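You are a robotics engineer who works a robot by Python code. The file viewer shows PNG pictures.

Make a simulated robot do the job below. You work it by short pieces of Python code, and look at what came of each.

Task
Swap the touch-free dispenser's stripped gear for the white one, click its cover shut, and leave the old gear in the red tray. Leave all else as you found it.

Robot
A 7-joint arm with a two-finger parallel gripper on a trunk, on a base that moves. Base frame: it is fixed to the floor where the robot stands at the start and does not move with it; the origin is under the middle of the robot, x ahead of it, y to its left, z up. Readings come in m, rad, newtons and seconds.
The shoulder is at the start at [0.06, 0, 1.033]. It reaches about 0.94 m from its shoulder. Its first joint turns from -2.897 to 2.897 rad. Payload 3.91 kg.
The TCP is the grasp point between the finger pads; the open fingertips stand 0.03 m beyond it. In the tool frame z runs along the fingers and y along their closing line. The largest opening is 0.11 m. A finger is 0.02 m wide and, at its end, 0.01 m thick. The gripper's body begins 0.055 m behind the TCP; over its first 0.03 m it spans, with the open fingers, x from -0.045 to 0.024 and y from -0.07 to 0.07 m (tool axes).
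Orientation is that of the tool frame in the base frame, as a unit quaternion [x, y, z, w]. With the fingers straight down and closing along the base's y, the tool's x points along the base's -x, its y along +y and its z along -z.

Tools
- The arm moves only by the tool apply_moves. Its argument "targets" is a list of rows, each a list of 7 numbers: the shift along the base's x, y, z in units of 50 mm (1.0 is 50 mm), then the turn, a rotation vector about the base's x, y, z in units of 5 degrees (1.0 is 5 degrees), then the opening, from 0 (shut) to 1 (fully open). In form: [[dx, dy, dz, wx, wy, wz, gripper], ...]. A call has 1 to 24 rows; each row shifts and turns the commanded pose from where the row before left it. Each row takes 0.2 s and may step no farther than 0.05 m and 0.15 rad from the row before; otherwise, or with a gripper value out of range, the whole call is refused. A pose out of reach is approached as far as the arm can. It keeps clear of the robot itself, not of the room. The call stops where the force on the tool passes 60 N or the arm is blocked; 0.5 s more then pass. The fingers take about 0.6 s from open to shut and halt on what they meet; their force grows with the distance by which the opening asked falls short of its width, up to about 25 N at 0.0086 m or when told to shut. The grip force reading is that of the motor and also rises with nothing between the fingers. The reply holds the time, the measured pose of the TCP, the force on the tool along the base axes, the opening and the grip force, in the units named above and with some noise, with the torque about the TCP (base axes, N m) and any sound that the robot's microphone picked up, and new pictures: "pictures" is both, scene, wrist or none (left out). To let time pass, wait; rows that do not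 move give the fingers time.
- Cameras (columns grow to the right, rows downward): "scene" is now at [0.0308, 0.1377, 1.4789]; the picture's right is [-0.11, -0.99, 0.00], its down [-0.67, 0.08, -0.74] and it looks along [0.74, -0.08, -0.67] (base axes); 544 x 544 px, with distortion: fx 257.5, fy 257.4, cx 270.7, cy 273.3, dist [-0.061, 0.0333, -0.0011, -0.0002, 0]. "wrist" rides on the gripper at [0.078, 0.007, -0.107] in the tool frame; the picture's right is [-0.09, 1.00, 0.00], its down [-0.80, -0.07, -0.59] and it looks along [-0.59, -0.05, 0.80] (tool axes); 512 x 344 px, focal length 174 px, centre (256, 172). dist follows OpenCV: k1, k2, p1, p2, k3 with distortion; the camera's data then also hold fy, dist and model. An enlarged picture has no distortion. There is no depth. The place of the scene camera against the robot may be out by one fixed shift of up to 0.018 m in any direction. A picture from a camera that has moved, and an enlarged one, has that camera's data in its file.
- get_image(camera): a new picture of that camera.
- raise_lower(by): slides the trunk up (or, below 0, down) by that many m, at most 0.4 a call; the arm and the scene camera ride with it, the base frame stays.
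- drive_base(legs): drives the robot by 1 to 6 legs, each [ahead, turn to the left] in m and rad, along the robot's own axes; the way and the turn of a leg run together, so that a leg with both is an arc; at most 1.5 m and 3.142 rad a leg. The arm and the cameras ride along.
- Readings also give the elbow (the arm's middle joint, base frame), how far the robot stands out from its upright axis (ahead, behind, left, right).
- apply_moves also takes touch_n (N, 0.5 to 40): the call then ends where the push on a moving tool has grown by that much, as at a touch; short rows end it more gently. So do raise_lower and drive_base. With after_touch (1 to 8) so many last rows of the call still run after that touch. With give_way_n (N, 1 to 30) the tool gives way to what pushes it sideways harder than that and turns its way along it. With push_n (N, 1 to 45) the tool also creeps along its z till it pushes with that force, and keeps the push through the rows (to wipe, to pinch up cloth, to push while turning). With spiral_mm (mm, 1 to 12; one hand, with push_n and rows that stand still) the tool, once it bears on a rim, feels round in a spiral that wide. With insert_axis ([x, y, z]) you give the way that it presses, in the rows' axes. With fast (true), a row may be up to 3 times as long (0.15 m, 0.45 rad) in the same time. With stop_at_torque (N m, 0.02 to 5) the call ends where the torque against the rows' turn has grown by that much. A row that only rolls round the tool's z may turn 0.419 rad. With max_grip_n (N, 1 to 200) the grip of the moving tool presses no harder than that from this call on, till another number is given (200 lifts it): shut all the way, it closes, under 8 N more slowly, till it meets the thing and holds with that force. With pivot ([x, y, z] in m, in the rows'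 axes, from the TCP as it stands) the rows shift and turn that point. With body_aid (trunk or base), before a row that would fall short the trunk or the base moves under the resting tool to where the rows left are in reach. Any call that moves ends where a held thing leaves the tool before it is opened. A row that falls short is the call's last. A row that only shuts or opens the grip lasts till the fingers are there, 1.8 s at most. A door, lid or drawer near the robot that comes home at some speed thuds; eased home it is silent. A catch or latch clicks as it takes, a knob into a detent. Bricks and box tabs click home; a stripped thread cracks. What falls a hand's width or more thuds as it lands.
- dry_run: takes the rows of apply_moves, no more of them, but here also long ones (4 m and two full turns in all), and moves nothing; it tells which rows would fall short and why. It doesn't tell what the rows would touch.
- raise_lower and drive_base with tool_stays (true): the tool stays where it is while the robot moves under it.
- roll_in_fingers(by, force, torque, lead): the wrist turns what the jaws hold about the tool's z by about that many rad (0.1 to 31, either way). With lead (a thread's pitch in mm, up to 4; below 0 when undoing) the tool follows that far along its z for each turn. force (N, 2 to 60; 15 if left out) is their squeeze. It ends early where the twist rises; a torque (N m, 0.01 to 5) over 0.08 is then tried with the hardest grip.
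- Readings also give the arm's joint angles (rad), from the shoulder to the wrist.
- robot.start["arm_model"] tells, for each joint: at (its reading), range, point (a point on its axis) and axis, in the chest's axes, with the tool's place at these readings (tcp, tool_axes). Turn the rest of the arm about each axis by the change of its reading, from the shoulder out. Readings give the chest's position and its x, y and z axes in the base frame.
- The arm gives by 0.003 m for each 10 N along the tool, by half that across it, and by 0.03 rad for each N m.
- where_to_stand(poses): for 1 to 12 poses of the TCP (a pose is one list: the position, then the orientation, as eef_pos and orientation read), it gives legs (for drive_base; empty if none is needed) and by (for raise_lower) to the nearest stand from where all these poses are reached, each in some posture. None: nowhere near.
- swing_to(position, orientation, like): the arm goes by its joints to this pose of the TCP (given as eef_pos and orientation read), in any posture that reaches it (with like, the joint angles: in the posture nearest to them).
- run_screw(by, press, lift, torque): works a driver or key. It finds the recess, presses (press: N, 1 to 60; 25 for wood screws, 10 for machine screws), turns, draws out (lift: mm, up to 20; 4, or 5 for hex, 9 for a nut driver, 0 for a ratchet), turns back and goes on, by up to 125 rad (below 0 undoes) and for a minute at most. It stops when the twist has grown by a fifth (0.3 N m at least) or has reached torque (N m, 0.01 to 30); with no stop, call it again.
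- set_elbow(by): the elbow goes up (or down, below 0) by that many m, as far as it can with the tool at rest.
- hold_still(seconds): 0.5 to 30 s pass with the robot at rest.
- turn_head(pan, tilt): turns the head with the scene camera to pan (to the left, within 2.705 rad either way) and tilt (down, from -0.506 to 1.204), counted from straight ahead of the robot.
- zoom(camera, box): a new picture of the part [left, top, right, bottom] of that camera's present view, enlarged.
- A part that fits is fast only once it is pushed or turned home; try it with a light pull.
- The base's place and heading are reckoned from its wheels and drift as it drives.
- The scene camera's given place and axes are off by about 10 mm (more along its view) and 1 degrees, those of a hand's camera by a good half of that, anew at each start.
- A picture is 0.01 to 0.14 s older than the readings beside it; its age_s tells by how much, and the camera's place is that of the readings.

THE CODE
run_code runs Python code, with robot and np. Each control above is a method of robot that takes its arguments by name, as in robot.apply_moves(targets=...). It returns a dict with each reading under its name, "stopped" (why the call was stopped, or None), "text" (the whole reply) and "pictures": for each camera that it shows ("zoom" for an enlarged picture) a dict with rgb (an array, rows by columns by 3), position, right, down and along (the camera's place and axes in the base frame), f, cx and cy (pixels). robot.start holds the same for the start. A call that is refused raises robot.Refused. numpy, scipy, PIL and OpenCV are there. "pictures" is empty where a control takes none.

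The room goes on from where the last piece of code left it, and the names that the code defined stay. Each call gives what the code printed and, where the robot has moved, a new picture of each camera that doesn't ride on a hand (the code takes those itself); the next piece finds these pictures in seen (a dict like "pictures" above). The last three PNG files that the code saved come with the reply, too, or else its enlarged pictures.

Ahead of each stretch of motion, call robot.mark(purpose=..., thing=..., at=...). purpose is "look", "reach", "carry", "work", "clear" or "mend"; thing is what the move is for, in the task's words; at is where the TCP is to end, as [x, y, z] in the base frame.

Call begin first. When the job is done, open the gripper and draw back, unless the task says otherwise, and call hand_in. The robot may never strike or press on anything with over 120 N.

Request:
begin()

```text
The code runs in /workdir/runs/start0.
t: 0.0
eef_pos: [0.3028, -0.1897, 1.0542]
orientation: [0.0, 1.0, 0.0, 0.0]
contact_force: [-1.1, -0.5, -0.7]
torque: [0.0, 0.03, 0.04]
grip_width: 0.1102
grasp_force: 0.1
joint angles: [0.222, -0.129, -0.408, 2.255, -0.061, 1.007, -0.595]
elbow: [0.044, -0.0126, 1.4135]
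trunk travel left (down, up): [-0.478, 0.132]
robot x, y, heading: [0.0015, 0.0008, 0.005]
stands out: [0.36, 0.25, 0.258, 0.261]
chest position: [0.0004, -0.0003, 1.0325]
chest axes: [[1.0, 0.0, 0.0], [0.0, 1.0, 0.0], [0.0, 0.0, 1.0]]
head pan, tilt: [-0.113, 0.737]
at 0 s; pictures: scene
```

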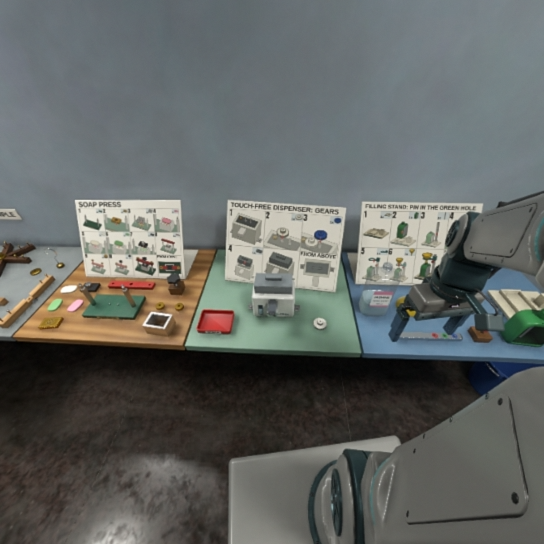

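```python
from PIL import Image
print(robot.start.keys())
print(robot.start['arm_model'])
def save(p,name,s=1):
    im=Image.fromarray(p['rgb'])
    if s!=1: im=im.resize((int(im.width*s),int(im.height*s)),Image.LANCZOS)
    im.save(name)
r=robot.zoom(camera='scene',box=[220,190,350,320]); save(r['pictures']['zoom'],'a.png',1.5); print(r['text'])
r=robot.zoom(camera='scene',box=[230,255,330,345]); save(r['pictures']['zoom'],'b.png',1.5)
r=robot.zoom(camera='scene',box=[180,220,360,370]); save(r['pictures']['zoom'],'c.png',1.5)
print({k:v for k,v in r['pictures']['zoom'].items() if k!='rgb'}, r['pictures']['zoom']['rgb'].shape)
```

```text
dict_keys(['stopped', 'text', 't', 'eef_pos', 'orientation', 'contact_force', 'torque', 'grip_width', 'grasp_force', 'joint angles', 'elbow', 'trunk travel left (down, up)', 'robot x, y, heading', 'stands out', 'chest position', 'chest axes', 'head pan, tilt', 'pictures', 'arm_model'])
{'at': [0.22183, -0.12846, -0.40893, 2.25409, -0.06056, 1.00618, -0.59533], 'range': [[-2.86234, 2.86234], [-1.46608, 2.05949], [-2.56563, 2.56563], [0.03491, 2.56563], [-2.86234, 2.86234], [-2.00713, 2.00713], [-3.00197, 3.00197]], 'point': [[0.06, 0.0, -0.1599], [0.06, 0.0, 0.0001], [0.0458, 0.0032, 0.1131], [0.0428, -0.0116, 0.3814], [0.1365, -0.0778, 0.3533], [0.303, -0.1906, 0.226], [0.303, -0.1906, 0.156]], 'axis': [[0.0, 0.0, -1.0], [0.22, 0.9755, 0.0], [-0.125, 0.0282, 0.9918], [0.5866, 0.8082, 0.051], [0.6994, -0.4739, -0.5351], [0.5609, 0.8279, -0.0001], [-0.0001, -0.0001, -1.0]], 'slides': [False, False, False, False, False, False, False], 'tcp': [0.303, -0.1906, 0.021], 'tool_axes': [[-1.0, 0.0, 0.0001], [0.0, 1.0, -0.0001], [-0.0001, -0.0001, -1.0]]}
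4.14 times; it has an f, cx and cy of its own
{'position': array([0.0308, 0.1377, 1.4789]), 'right': array([-0.1139, -0.9935,  0.    ]), 'down': array([-0.6669,  0.0764, -0.7412]), 'along': array([ 0.7364, -0.0844, -0.6713]), 'f': 766.6, 'cx': 273.9, 'cy': 205.7, 'age_s': 0.039} (544, 544, 3)
at 0 s; pictures: a.png, b.png, c.png
```

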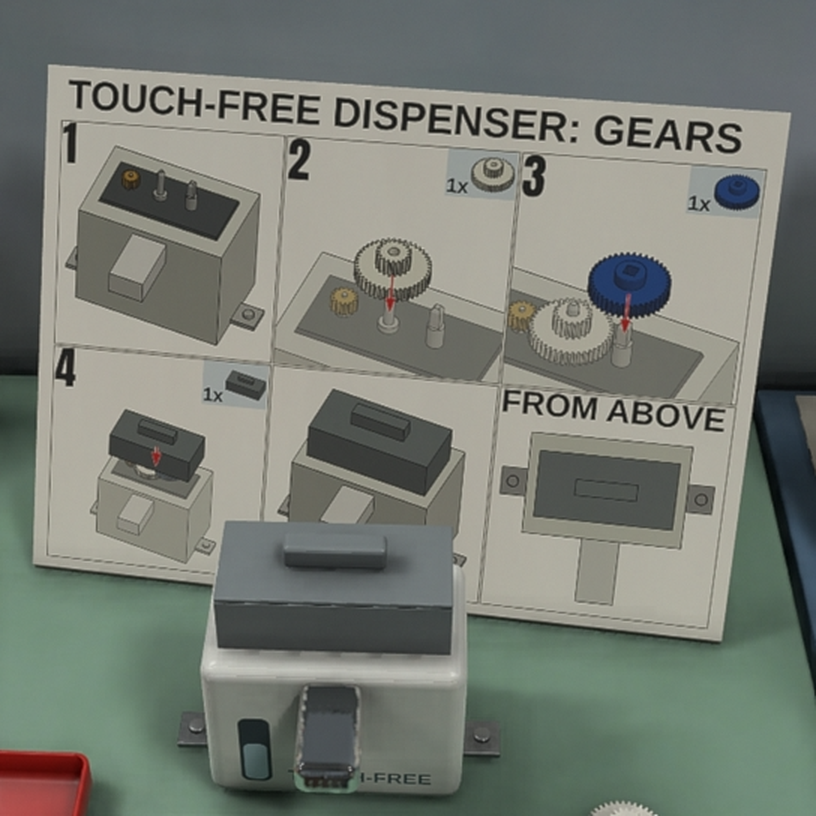

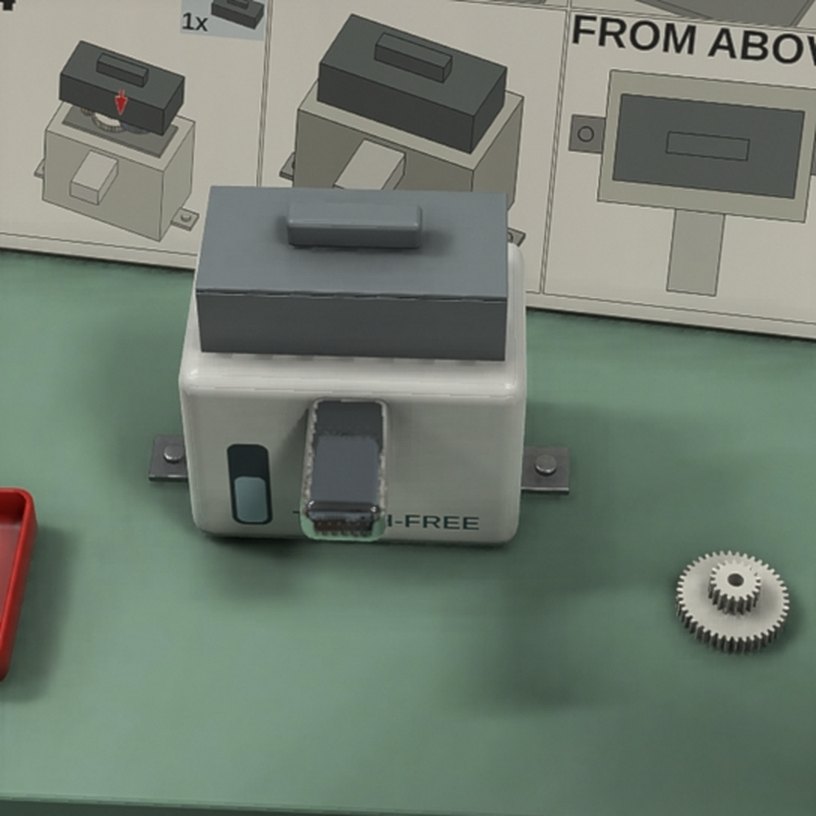

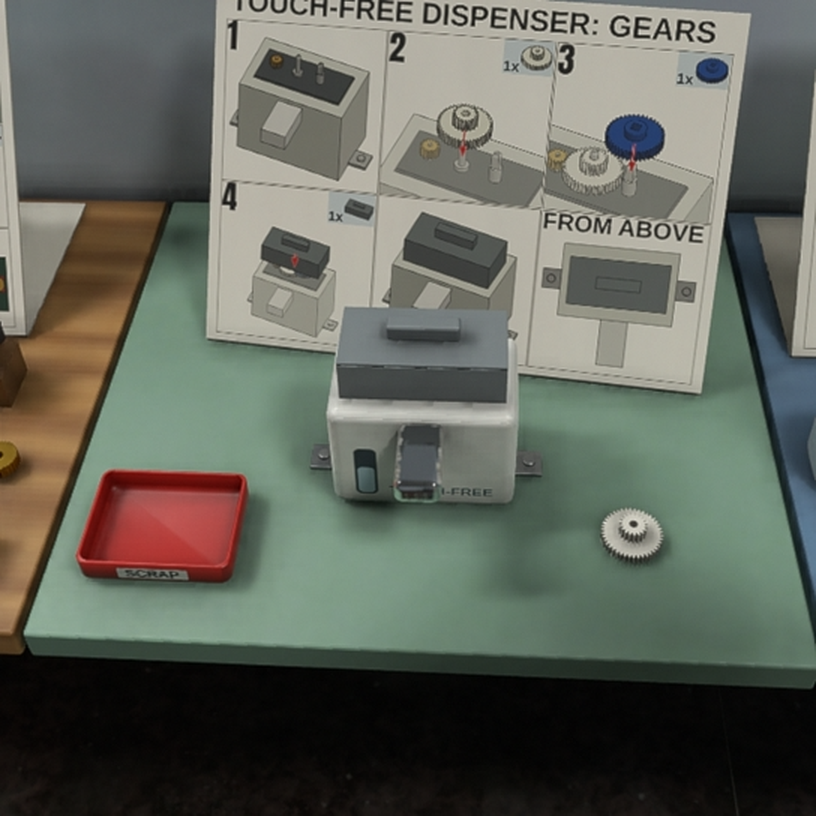

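```python
r=robot.zoom(camera='scene',box=[262,208,306,252]); save(r['pictures']['zoom'],'a.png',1.5)
r=robot.zoom(camera='scene',box=[300,210,346,256]); save(r['pictures']['zoom'],'b.png',1.5)
w0=robot.get_image(camera='wrist')['pictures']['wrist']; save(w0,'c.png',2)
print({k:v for k,v in w0.items() if k!='rgb'})
s0=robot.get_image(camera='scene')['pictures']['scene']
print({k:v for k,v in s0.items() if k!='rgb'})
```

```text
{'position': array([ 0.2243, -0.183 ,  1.1604]), 'right': array([ 8.770e-02,  9.961e-01, -3.000e-04]), 'down': array([ 0.8016, -0.0704,  0.5938]), 'along': array([ 0.5915, -0.0523, -0.8047]), 'f': 174.1, 'cx': 256.0, 'cy': 172.0, 'age_s': 0.026}
{'position': array([0.0308, 0.1377, 1.4789]), 'right': array([-0.1139, -0.9935,  0.    ]), 'down': array([-0.6669,  0.0764, -0.7412]), 'along': array([ 0.7364, -0.0844, -0.6713]), 'f': 257.5, 'cx': 270.7, 'cy': 273.3, 'fy': 257.4, 'dist': array([-0.061 ,  0.0333, -0.0011, -0.0002,  0.    ]), 'model': 'radial', 'age_s': 0.039}
at 0 s; pictures: a.png, b.png, c.png
```

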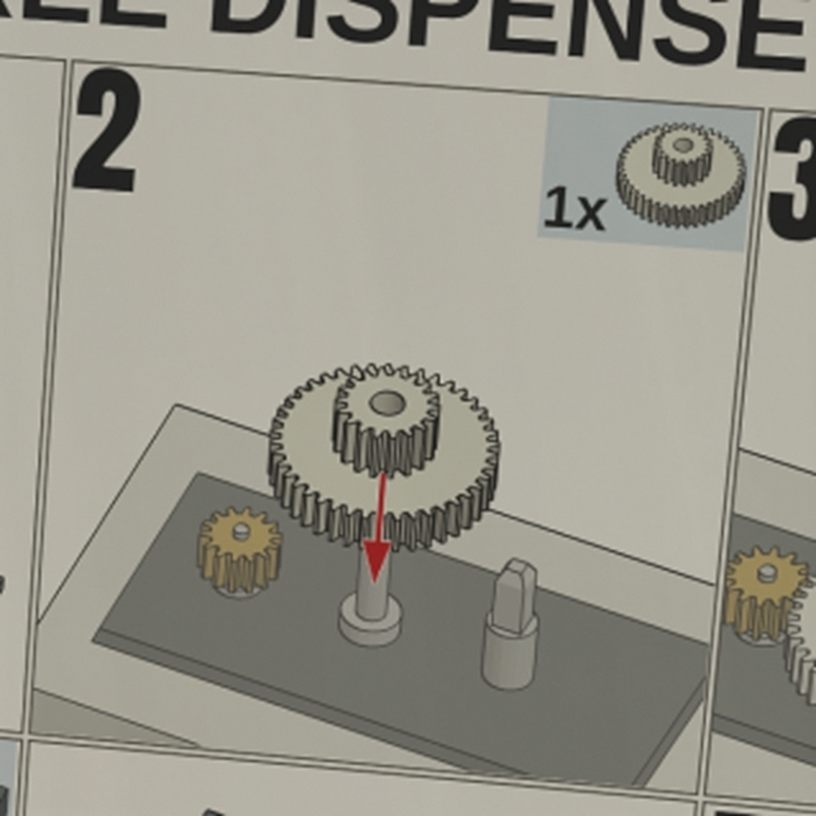

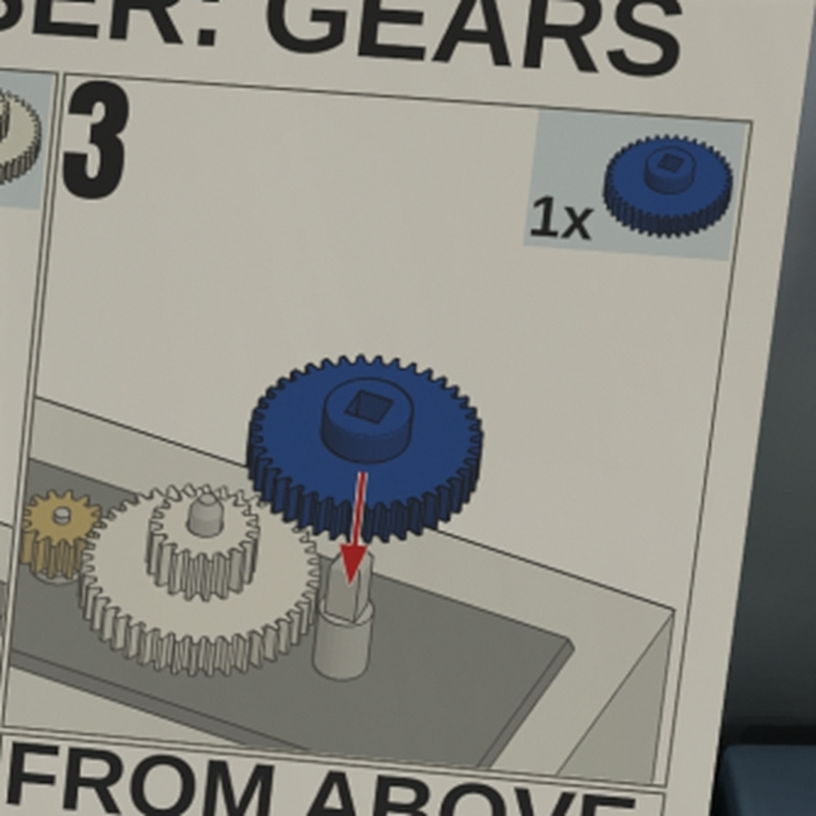

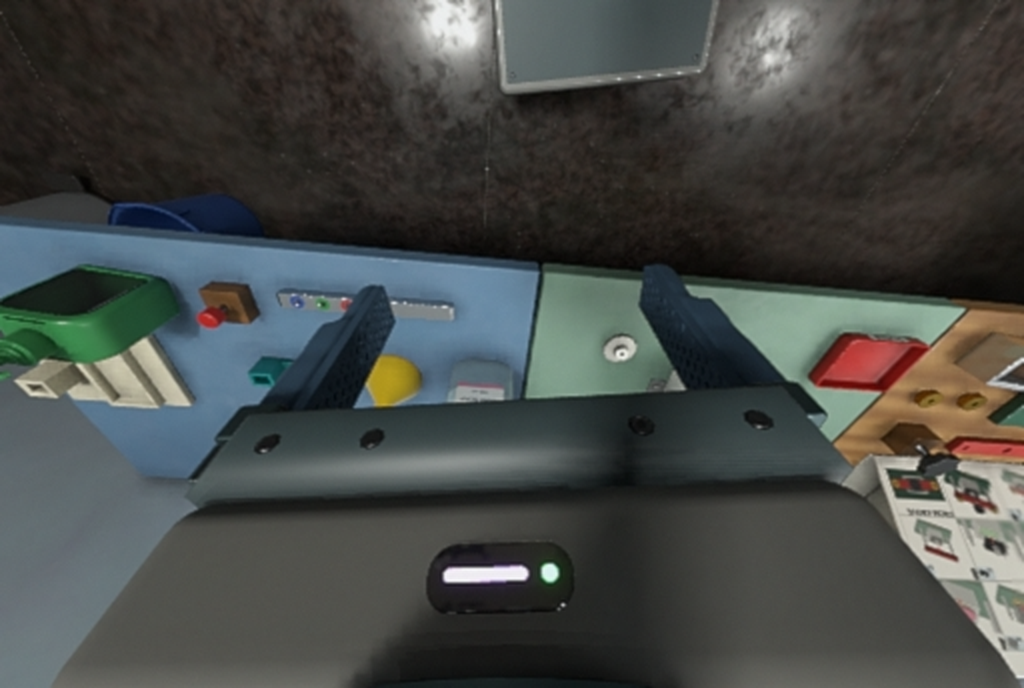

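```python
import cv2
from scipy.spatial.transform import Rotation as R
def ray(p,u,v):
    if 'dist' in p and p.get('dist') is not None and np.any(p['dist']):
        K=np.array([[p['f'],0,p['cx']],[0,p.get('fy',p['f']),p['cy']],[0,0,1]])
        x,y=cv2.undistortPoints(np.array([[[u,v]]],float),K,np.array(p['dist'],float))[0,0]
    else:
        x=(u-p['cx'])/p['f']; y=(v-p['cy'])/p['f']
    d=np.array(p['along'])+x*np.array(p['right'])+y*np.array(p['down'])
    return np.array(p['position']),d/np.linalg.norm(d)
def onz(p,u,v,z):
    o,d=ray(p,u,v); return o+d*(z-o[2])/d[2]
def tri(*obs):
    A=np.zeros((3,3));b=np.zeros(3);rs=[ray(*o) for o in obs]
    for o,d in rs:
        M=np.eye(3)-np.outer(d,d);A+=M;b+=M@o
    X=np.linalg.solve(A,b)
    return X,[round(float(np.linalg.norm(np.cross(X-o,d))),4) for o,d in rs]
def proj(p,X):
    X=np.atleast_2d(X)-np.array(p['position'])
    z=X@np.array(p['along']);x=X@np.array(p['right'])/z;y=X@np.array(p['down'])/z
    if 'dist' in p:
        k1,k2,p1,p2,k3=p['dist'];r2=x*x+y*y;g=1+k1*r2+k2*r2**2+k3*r2**3
        x,y=x*g+2*p1*x*y+p2*(r2+2*x*x),y*g+p1*(r2+2*y*y)+2*p2*x*y
    return np.c_[p['cx']+p['f']*x,p['cy']+p.get('fy',p['f'])*y]
np.set_printoptions(precision=4,suppress=True)
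def Z(cam,box,name=None,s=1):
    p=robot.zoom(camera=cam,box=[float(b) for b in box])['pictures']['zoom']
    if name: save(p,name,s)
    return p
zs0=Z('scene',[180,220,370,410],'a.png',1.5)
zw0=Z('wrist',[255,120,355,220],'b.png',1.5)
zw1=Z('wrist',[390,130,490,230],'c.png',1.5)
print(zw0['rgb'].shape,zw1['rgb'].shape)
```

```text
(344, 512, 3) (344, 512, 3)
at 0 s; pictures: a.png, b.png, c.png
```

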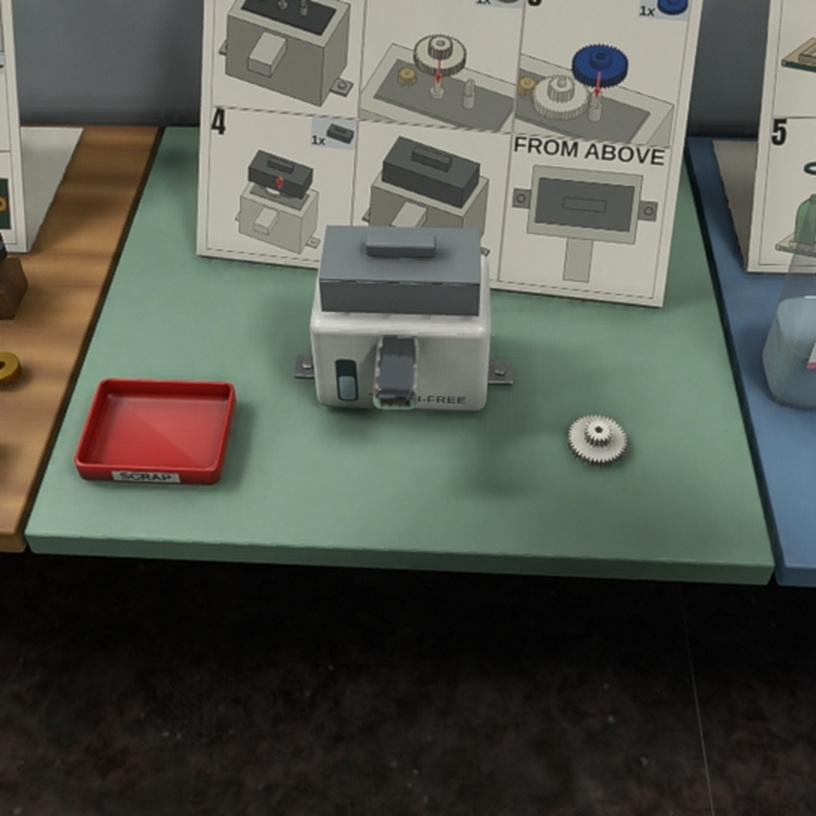

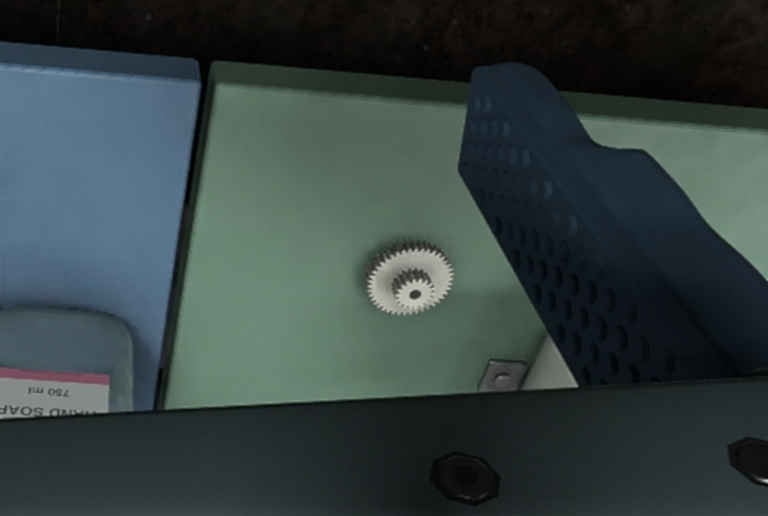

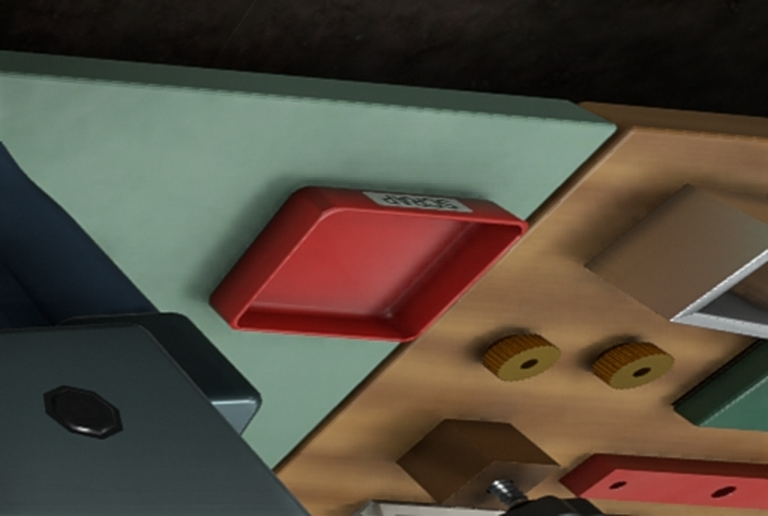

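```python
s=1.5
print('gear hole',tri((zs0,598.5/s,429.5/s),(zw0,415/s,294/s)))
print('table FR',tri((zs0,773/s,567/s),(zw0,215/s,84/s)))
print('table FL',tri((zs0,27/s,535/s),(zw1,616/s,126/s)))
print('screw R',tri((zs0,500/s,371/s),(zw0,503/s,378/s)))
print('tray FL',tri((zs0,77/s,466/s),(zw1,526/s,225/s)))
print('tray BR',tri((zs0,235/s,383/s),(zw1,232/s,327/s)))
zs1=Z('scene',[230,255,330,355],'a.png',2)
```

```text
gear hole (array([ 0.5008, -0.0724,  0.8269]), [0.0037, 0.0037])
table FR (array([ 0.3843, -0.1627,  0.8209]), [0.0005, 0.0005])
table FL (array([0.4878, 0.3478, 0.7925]), [0.0018, 0.0018])
screw R (array([ 0.5781, -0.0139,  0.8095]), [0.0044, 0.0044])
tray FL (array([0.5282, 0.3123, 0.8133]), [0.0013, 0.0013])
tray BR (array([0.5848, 0.1957, 0.819 ]), [0.0021, 0.0021])
at 0 s; pictures: a.png
```

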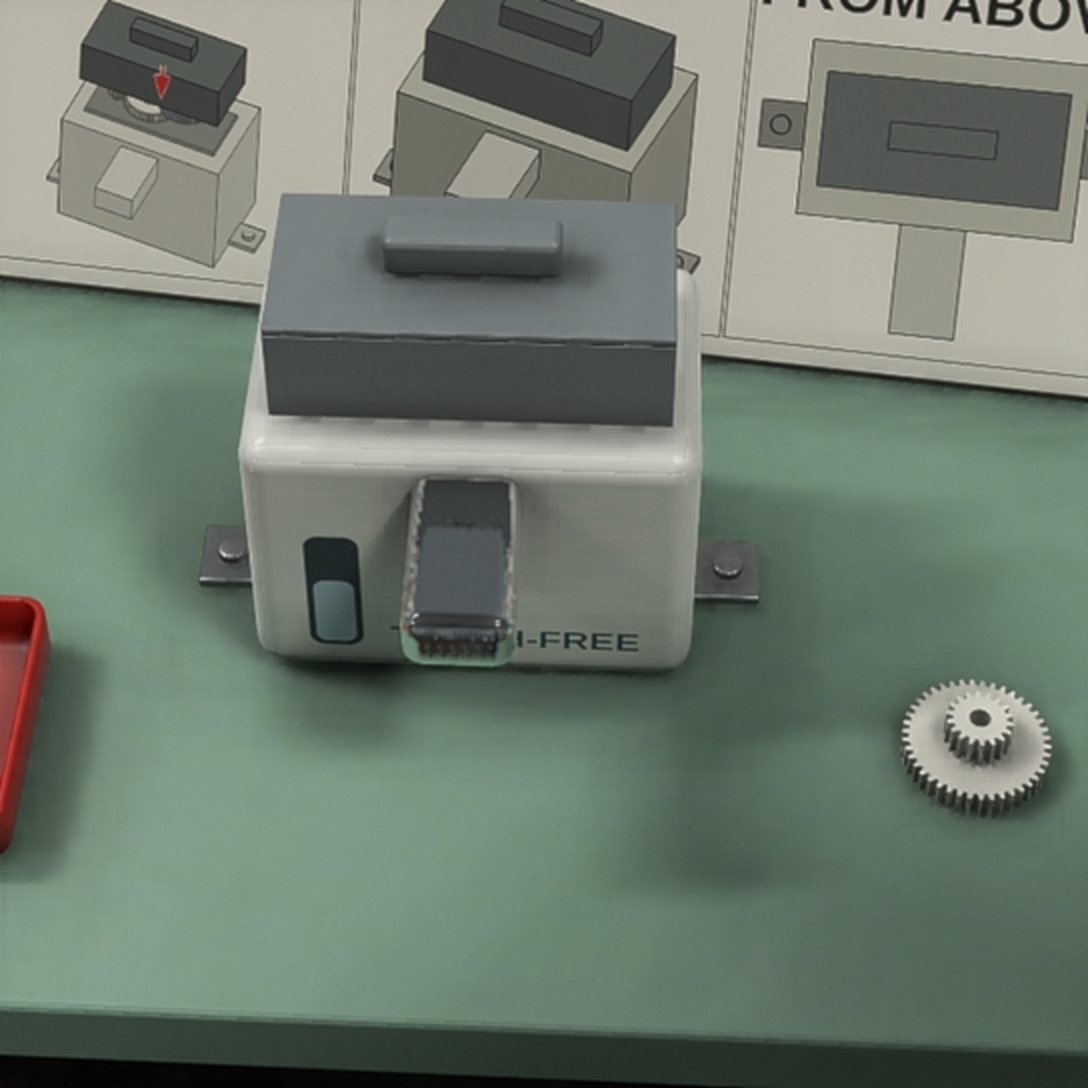

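```python
zt=0.803
s=2
P=lambda u,v,z:onz(zs1,u/s,v/s,z)
sl=P(231,548,zt+.005);sr=P(727,564,zt+.005);print('screws',sl,sr,(sl+sr)/2,np.degrees(np.arctan2(*(sl-sr)[[1,0]])))
print('foot',P(262,655,zt),P(690,668,zt))
mid=(sl+sr)/2
for z in np.arange(.90,.99,.01):
    c=[P(281,194,z),P(677,204,z),P(674,342,z),P(262,332,z)]
    print(round(z,3),np.mean(c,0),np.linalg.norm(c[0]-c[1]),np.linalg.norm(c[1]-c[2]),np.degrees(np.arctan2(*(c[3]-c[2])[[1,0]])),np.degrees(np.arctan2(*(c[0]-c[3])[[1,0]])))
print('gear',P(901,742,zt+.01),P(1052,745,zt+.01))
print('table', onz(zs0,773/1.5,567/1.5,zt),onz(zs0,27/1.5,535/1.5,zt))
print('board', onz(zs0,197/1.5,255/1.5,zt),onz(zs0,663/1.5,305/1.5,zt))
```

```text
screws [0.6106 0.1384 0.808 ] [ 0.5863 -0.016   0.808 ] [0.5984 0.0612 0.808 ] 81.05040591649993
foot [0.5709 0.1314 0.803 ] [0.551  0.0019 0.803 ]
0.9 [0.6341 0.0591 0.9   ] 0.12292906192121623 0.060389632013883685 81.49733109146969 -9.357820240367683
0.91 [0.6237 0.0605 0.91  ] 0.12080556802034881 0.05934645301899882 81.49733109146972 -9.357820240367664
0.92 [0.6133 0.0618 0.92  ] 0.11868207411948135 0.05830327402411397 81.49733109146972 -9.357820240367678
0.93 [0.6028 0.0632 0.93  ] 0.11655858021861393 0.05726009502922921 81.49733109146975 -9.357820240367639
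0.94 [0.5924 0.0645 0.94  ] 0.11443508631774645 0.05621691603434435 81.49733109146975 -9.357820240367683
0.95 [0.582  0.0659 0.95  ] 0.11231159241687903 0.0551737370394595 81.49733109146968 -9.35782024036768
0.96 [0.5716 0.0673 0.96  ] 0.11018809851601155 0.05413055804457464 81.49733109146972 -9.35782024036769
0.97 [0.5612 0.0686 0.97  ] 0.10806460461514415 0.05308737904968989 81.49733109146972 -9.357820240367639
0.98 [0.5507 0.07   0.98  ] 0.1059411107142767 0.052044200054804916 81.4973310914697 -9.35782024036767
gear [ 0.5094 -0.0527  0.813 ] [ 0.5033 -0.0965  0.813 ]
table [ 0.3944 -0.1709  0.803 ] [0.4787 0.3444 0.803 ]
board [0.7545 0.2297 0.803 ] [ 0.6458 -0.1704  0.803 ]
at 0 s; pictures: none, as the robot has not moved
```

```python
Z('scene',[375,180,544,350],'a.png',1.7)
Z('wrist',[100,110,420,325],'b.png',2)
yaw=np.radians(-9.1)
ex=np.array([np.cos(yaw),np.sin(yaw),0]);ey=np.array([-np.sin(yaw),np.cos(yaw),0]);ez=np.array([0,0,1.])
# tool x = +ey (camera on the left), tool z down
Rg=np.c_[ey,np.cross(-ez,ey),-ez]; qg=R.from_matrix(Rg).as_quat(); print(Rg,qg)
R0=R.from_quat(robot.start['orientation']); rv=(R.from_matrix(Rg)*R0.inv()).as_rotvec(); print(np.degrees(rv))
d=np.array([.598,.063,1.03])-np.array(robot.start['eef_pos'])
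print(robot.dry_run(targets=[list(d/.05)+list(np.degrees(rv)/5)+[.4],[0,0,-1.2,0,0,0,.4]])['text'])
C0=np.array([.598,.062,0])
print(robot.where_to_stand(poses=[list(C0+a*ex+b*ey+z*ez)+list(qg) for a,b,z in [(0,0,1.03),(0,0,.94),(.03,.175,.87),(-.07,.18,.85),(-.073,-.149,.835),(-.08,-.21,.835)]])['text'])
```

```text
[[ 0.1582  0.9874 -0.    ]
 [ 0.9874 -0.1582 -0.    ]
 [ 0.      0.     -1.    ]] [0.761  0.6488 0.     0.    ]
[  0.    0.  -99.1]
every row is in reach
legs: [[0.075, 0.0]]
by: 0.0
at 0 s; pictures: scene, a.png, b.png
```

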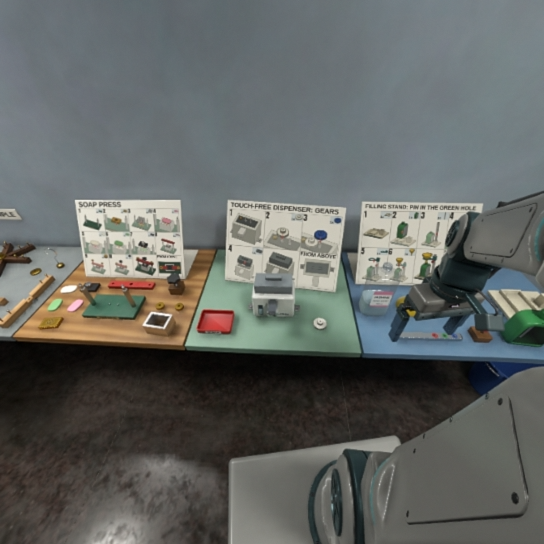

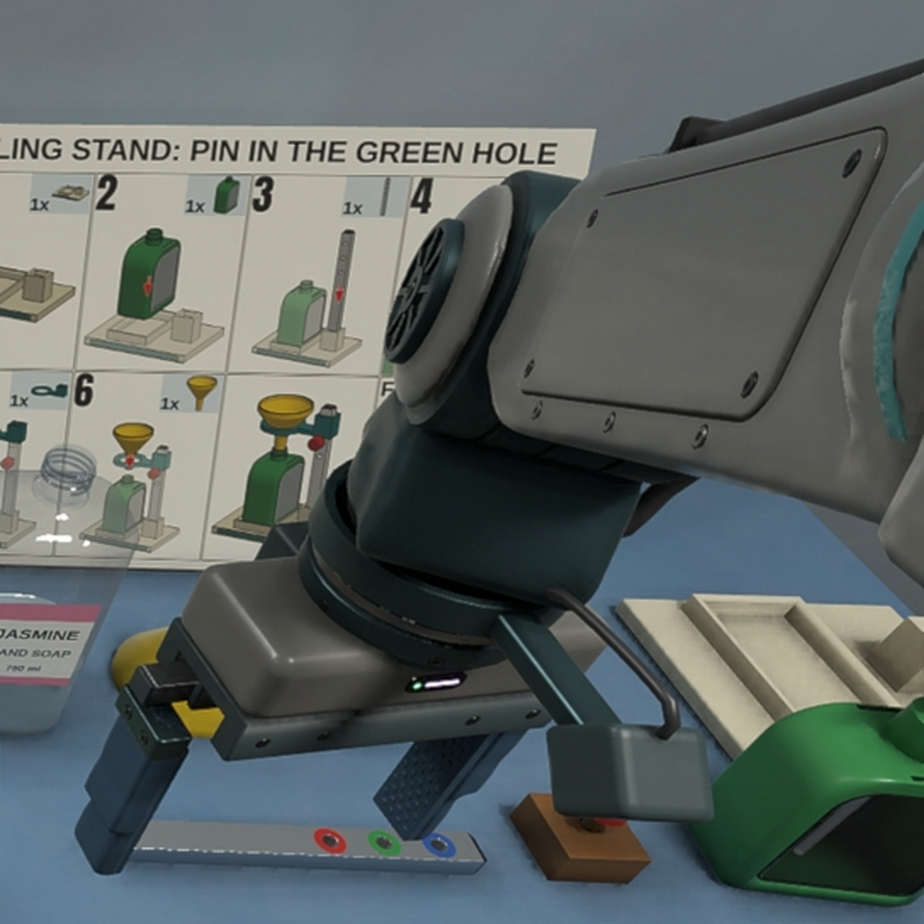

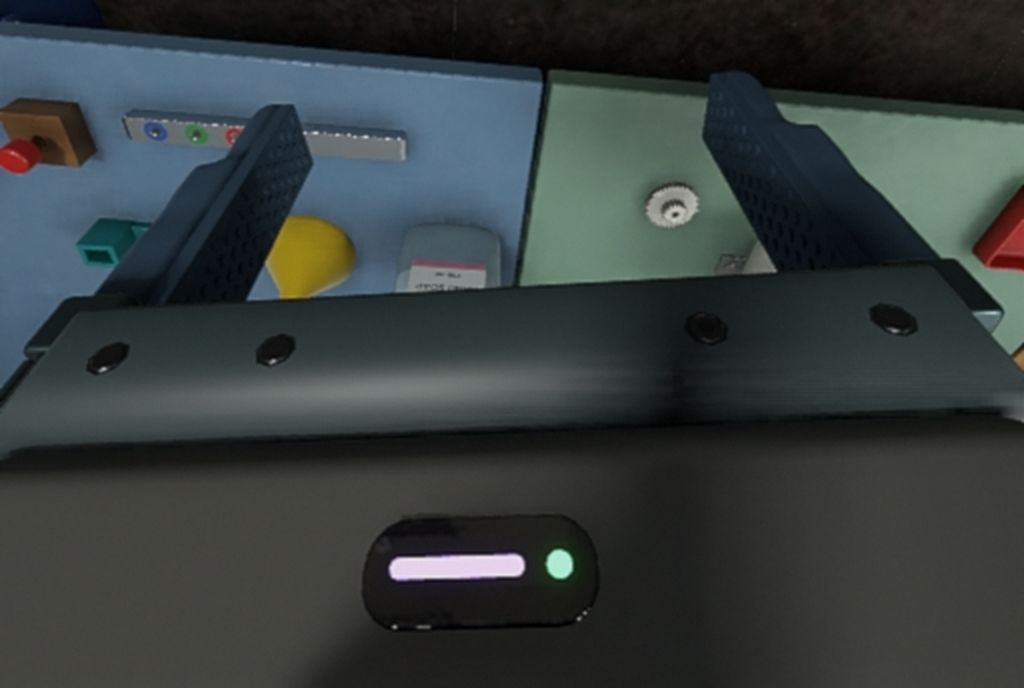

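```python
W=lambda a,b,z:C0+a*ex+b*ey+z*ez
pts=[(0,0,1.03),(0,0,.94),(0,0,1.03),(.03,.175,1.0),(.03,.175,.87),(.03,.175,1.0),(-.07,.18,.85),(-.07,.18,1.0),(-.073,-.149,1.0),(-.073,-.149,.835),(-.08,-.21,.835)]
cur=np.array(robot.start['eef_pos']);rows=[]
for i,p in enumerate(pts):
    X=W(*p);rows.append(list((X-cur)/.05)+(list(np.degrees(rv)/5) if i==0 else [0,0,0])+[.4]);cur=X
print(robot.dry_run(targets=rows)['text'])
for p in pts: print(p,robot.where_to_stand(poses=[list(W(*p))+list(qg)])['text'].replace('\n',' '))
# fingertip corners in the wrist picture
zf=Z('wrist',[165,120,365,254],'a.png',2)
```

```text
every row is in reach
(0, 0, 1.03) legs: [] by: 0.0
(0, 0, 0.94) legs: [] by: 0.0
(0, 0, 1.03) legs: [] by: 0.0
(0.03, 0.175, 1.0) legs: [[0.0, 0.785], [0.1061, 0.0], [0.0, -0.785]] by: 0.0
(0.03, 0.175, 0.87) legs: [[0.075, 0.0]] by: 0.0
(0.03, 0.175, 1.0) legs: [[0.0, 0.785], [0.1061, 0.0], [0.0, -0.785]] by: 0.0
(-0.07, 0.18, 0.85) legs: [] by: 0.0
(-0.07, 0.18, 1.0) legs: [] by: 0.0
(-0.073, -0.149, 1.0) legs: [] by: 0.0
(-0.073, -0.149, 0.835) legs: [] by: 0.0
(-0.08, -0.21, 0.835) legs: [] by: 0.0
at 0 s; pictures: scene, a.png
```

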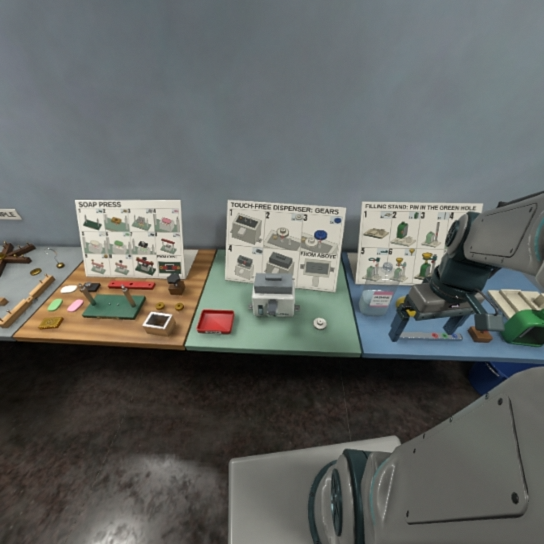

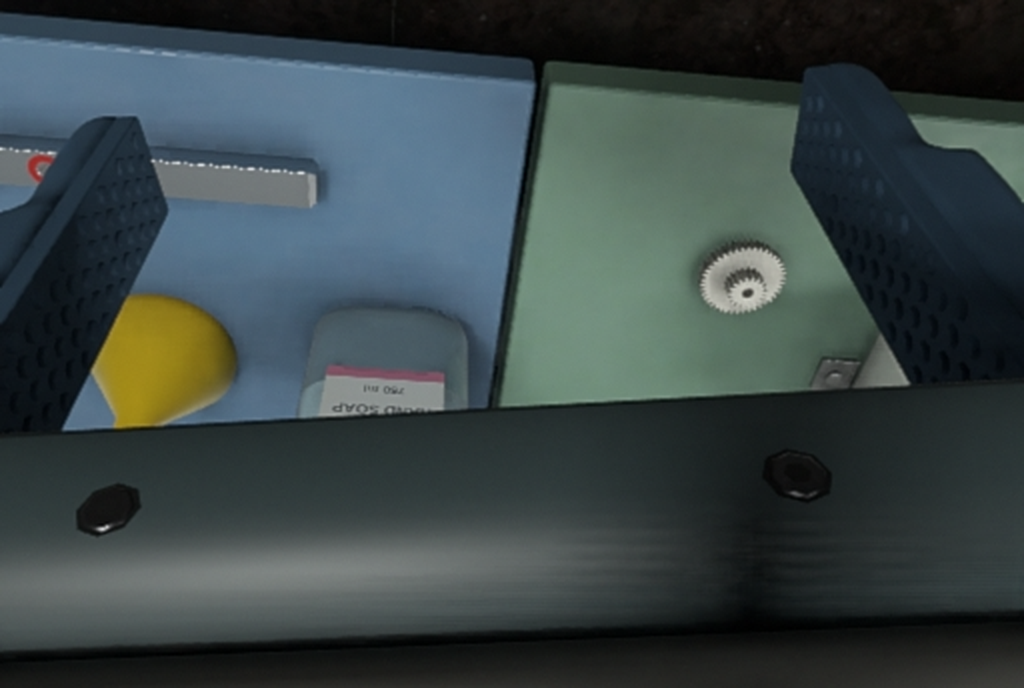

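```python
st=robot.start
def pose(r): return np.array(r['eef_pos']),R.from_quat(r['orientation']).as_matrix()
p0,Rm=pose(st)
tips=np.array([[.01,-.055,.03],[-.01,-.055,.03],[.01,.055,.03],[-.01,.055,.03]])
print(proj(zf,p0+tips@Rm.T)*2, zf['f'])
print('cam in tool',Rm.T@(w0['position']-p0),Rm.T@w0['right'],Rm.T@w0['down'],Rm.T@w0['along'])
cmd={'p':p0.copy(),'R':R.from_quat(st['orientation']),'g':1.0}
last=st
def show(r):
    print('t',r['t'],'stopped',r['stopped']);
    p,Rm=pose(r);d=p-C0
    print(' pos',p,'local',np.array([d@ex,d@ey,p[2]]),'rot err deg',np.degrees((R.from_matrix(Rm)*R.from_matrix(Rg).inv()).as_rotvec()))
    f=np.array(r['contact_force']);print(' F',f,'T',r['torque'],'w',r['grip_width'],'gf',r['grasp_force'])
    for l in r['text'].split('\n'):
        if not l.startswith(('t:','eef_pos','orientation','contact_force','torque:','grip_width','grasp_force','elbow','trunk travel','robot x','stands out','chest','head pan')): print(' |',l)
def rows_to(wps,step=.045,rstep=.14):
    # wps: list of (pos, Rotation or None, grip or None[, step])
    rows=[];p=cmd['p'].copy();Rc=cmd['R'];g=cmd['g']
    for w in wps:
        X=np.array(w[0],float);Rn=w[1] if w[1] is not None else Rc;gn=w[2] if w[2] is not None else g
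        stp=w[3] if len(w)>3 else step
        rv=(Rn*Rc.inv()).as_rotvec()
        n=max(1,int(np.ceil(np.linalg.norm(X-p)/stp-1e-9)),int(np.ceil(np.linalg.norm(rv)/rstep)))
        for i in range(n):
            rows.append([float(a) for a in list((X-p)/n/.05)+list(np.degrees(rv)/n/5)+[g+(gn-g)*(i+1)/n]])
        p=X;Rc=Rn;g=gn
    return rows,p,Rc,g
def go(wps,**kw):
    global last
    rows,p,Rc,g=rows_to(wps)
    r=robot.apply_moves(targets=rows,**kw);last=r
    cmd.update(p=p,R=Rc,g=g)
    if r['stopped']: cmd['p']=np.array(r['eef_pos'])
    show(r);return r
RG=R.from_matrix(Rg)
views={}
def snap(key,boxes,s=2):
    out=[]
    for i,b in enumerate(boxes):
        p=Z('wrist',b,f'{key}_{i}.png',s);p['tcp']=pose(last);out.append(p)
    views[key]=out;return out
views['start']=[dict(zw0,tcp=pose(st)),dict(zw1,tcp=pose(st)),dict(zf,tcp=pose(st))]
robot.mark(purpose='reach',thing="dispenser's cover",at=list(W(0,0,.965)))
r=go([(W(-.012,-.02,1.045),RG,.45)],pictures='both')
save(r['pictures']['wrist'],'w.png',2)
```

```text
[[143.9654 141.5369]
 [176.4935 237.0377]
 [793.0327  89.8783]
 [778.5702 192.6587]] 445.6
cam in tool [ 0.0785  0.0067 -0.1062] [-0.0877  0.9961  0.0003] [-0.8016 -0.0704 -0.5938] [-0.5915 -0.0523  0.8047]
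t 3.1 stopped None
 pos [0.5817 0.044  1.0446] local [-0.0132 -0.0204  1.0446] rot err deg [-0.1487  0.1744  0.1783]
 F [0.1 0.1 0.4] T [0.02, -0.06, 0.01] w 0.049 gf 0.1
 | joint angles: [-0.216, 0.431, -0.178, 1.581, 0.077, 1.14, 1.751]
 | joints allow a turn about the tool's z of: [1.396, -5.585]
at 3 s; pictures: scene, w.png
```

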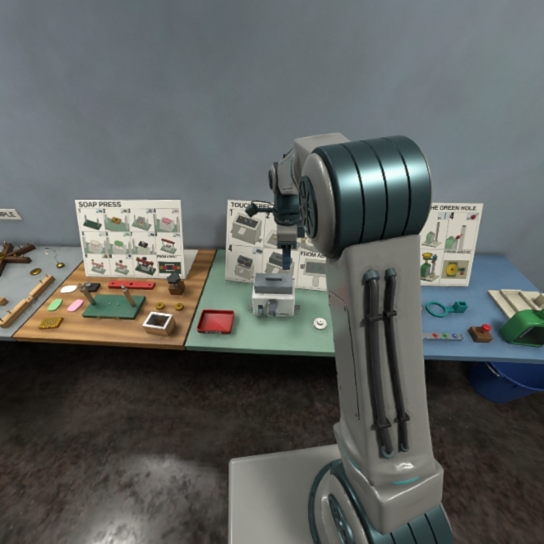

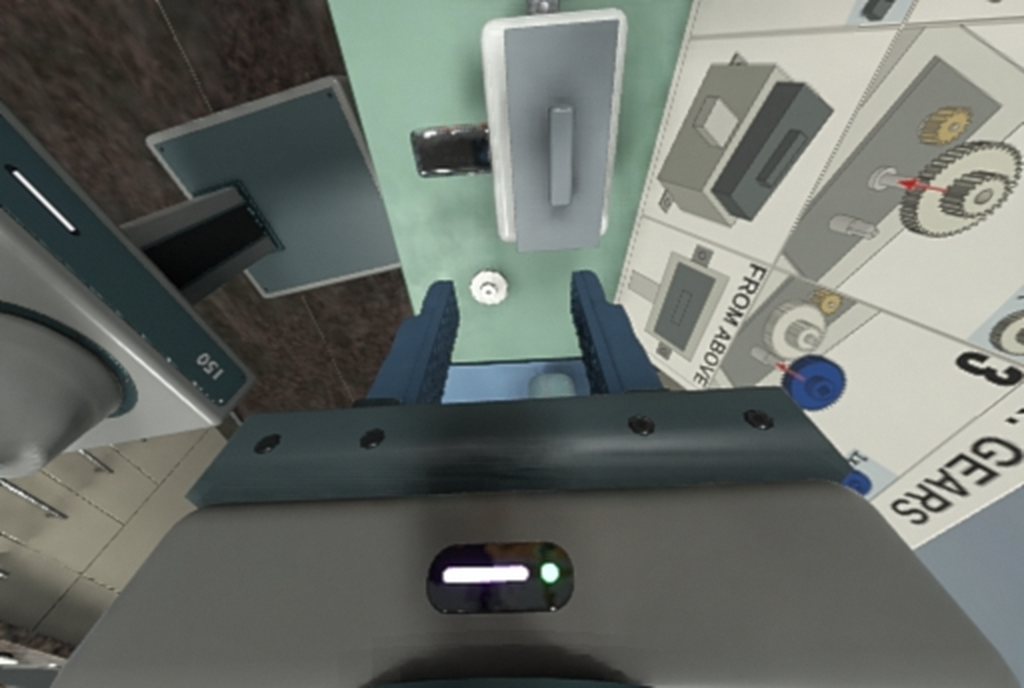

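```python
v=snap('v1',[[180,0,380,134],[200,110,310,184]],2)
sv1=Z('scene',[235,225,335,335],'s.png',2)
print(last['chest position'],sv1['position'])
```

```text
[0.0003, -0.0003, 1.0325] [0.0306 0.1377 1.4789]
at 3 s; pictures: v1_0.png, v1_1.png, s.png
```

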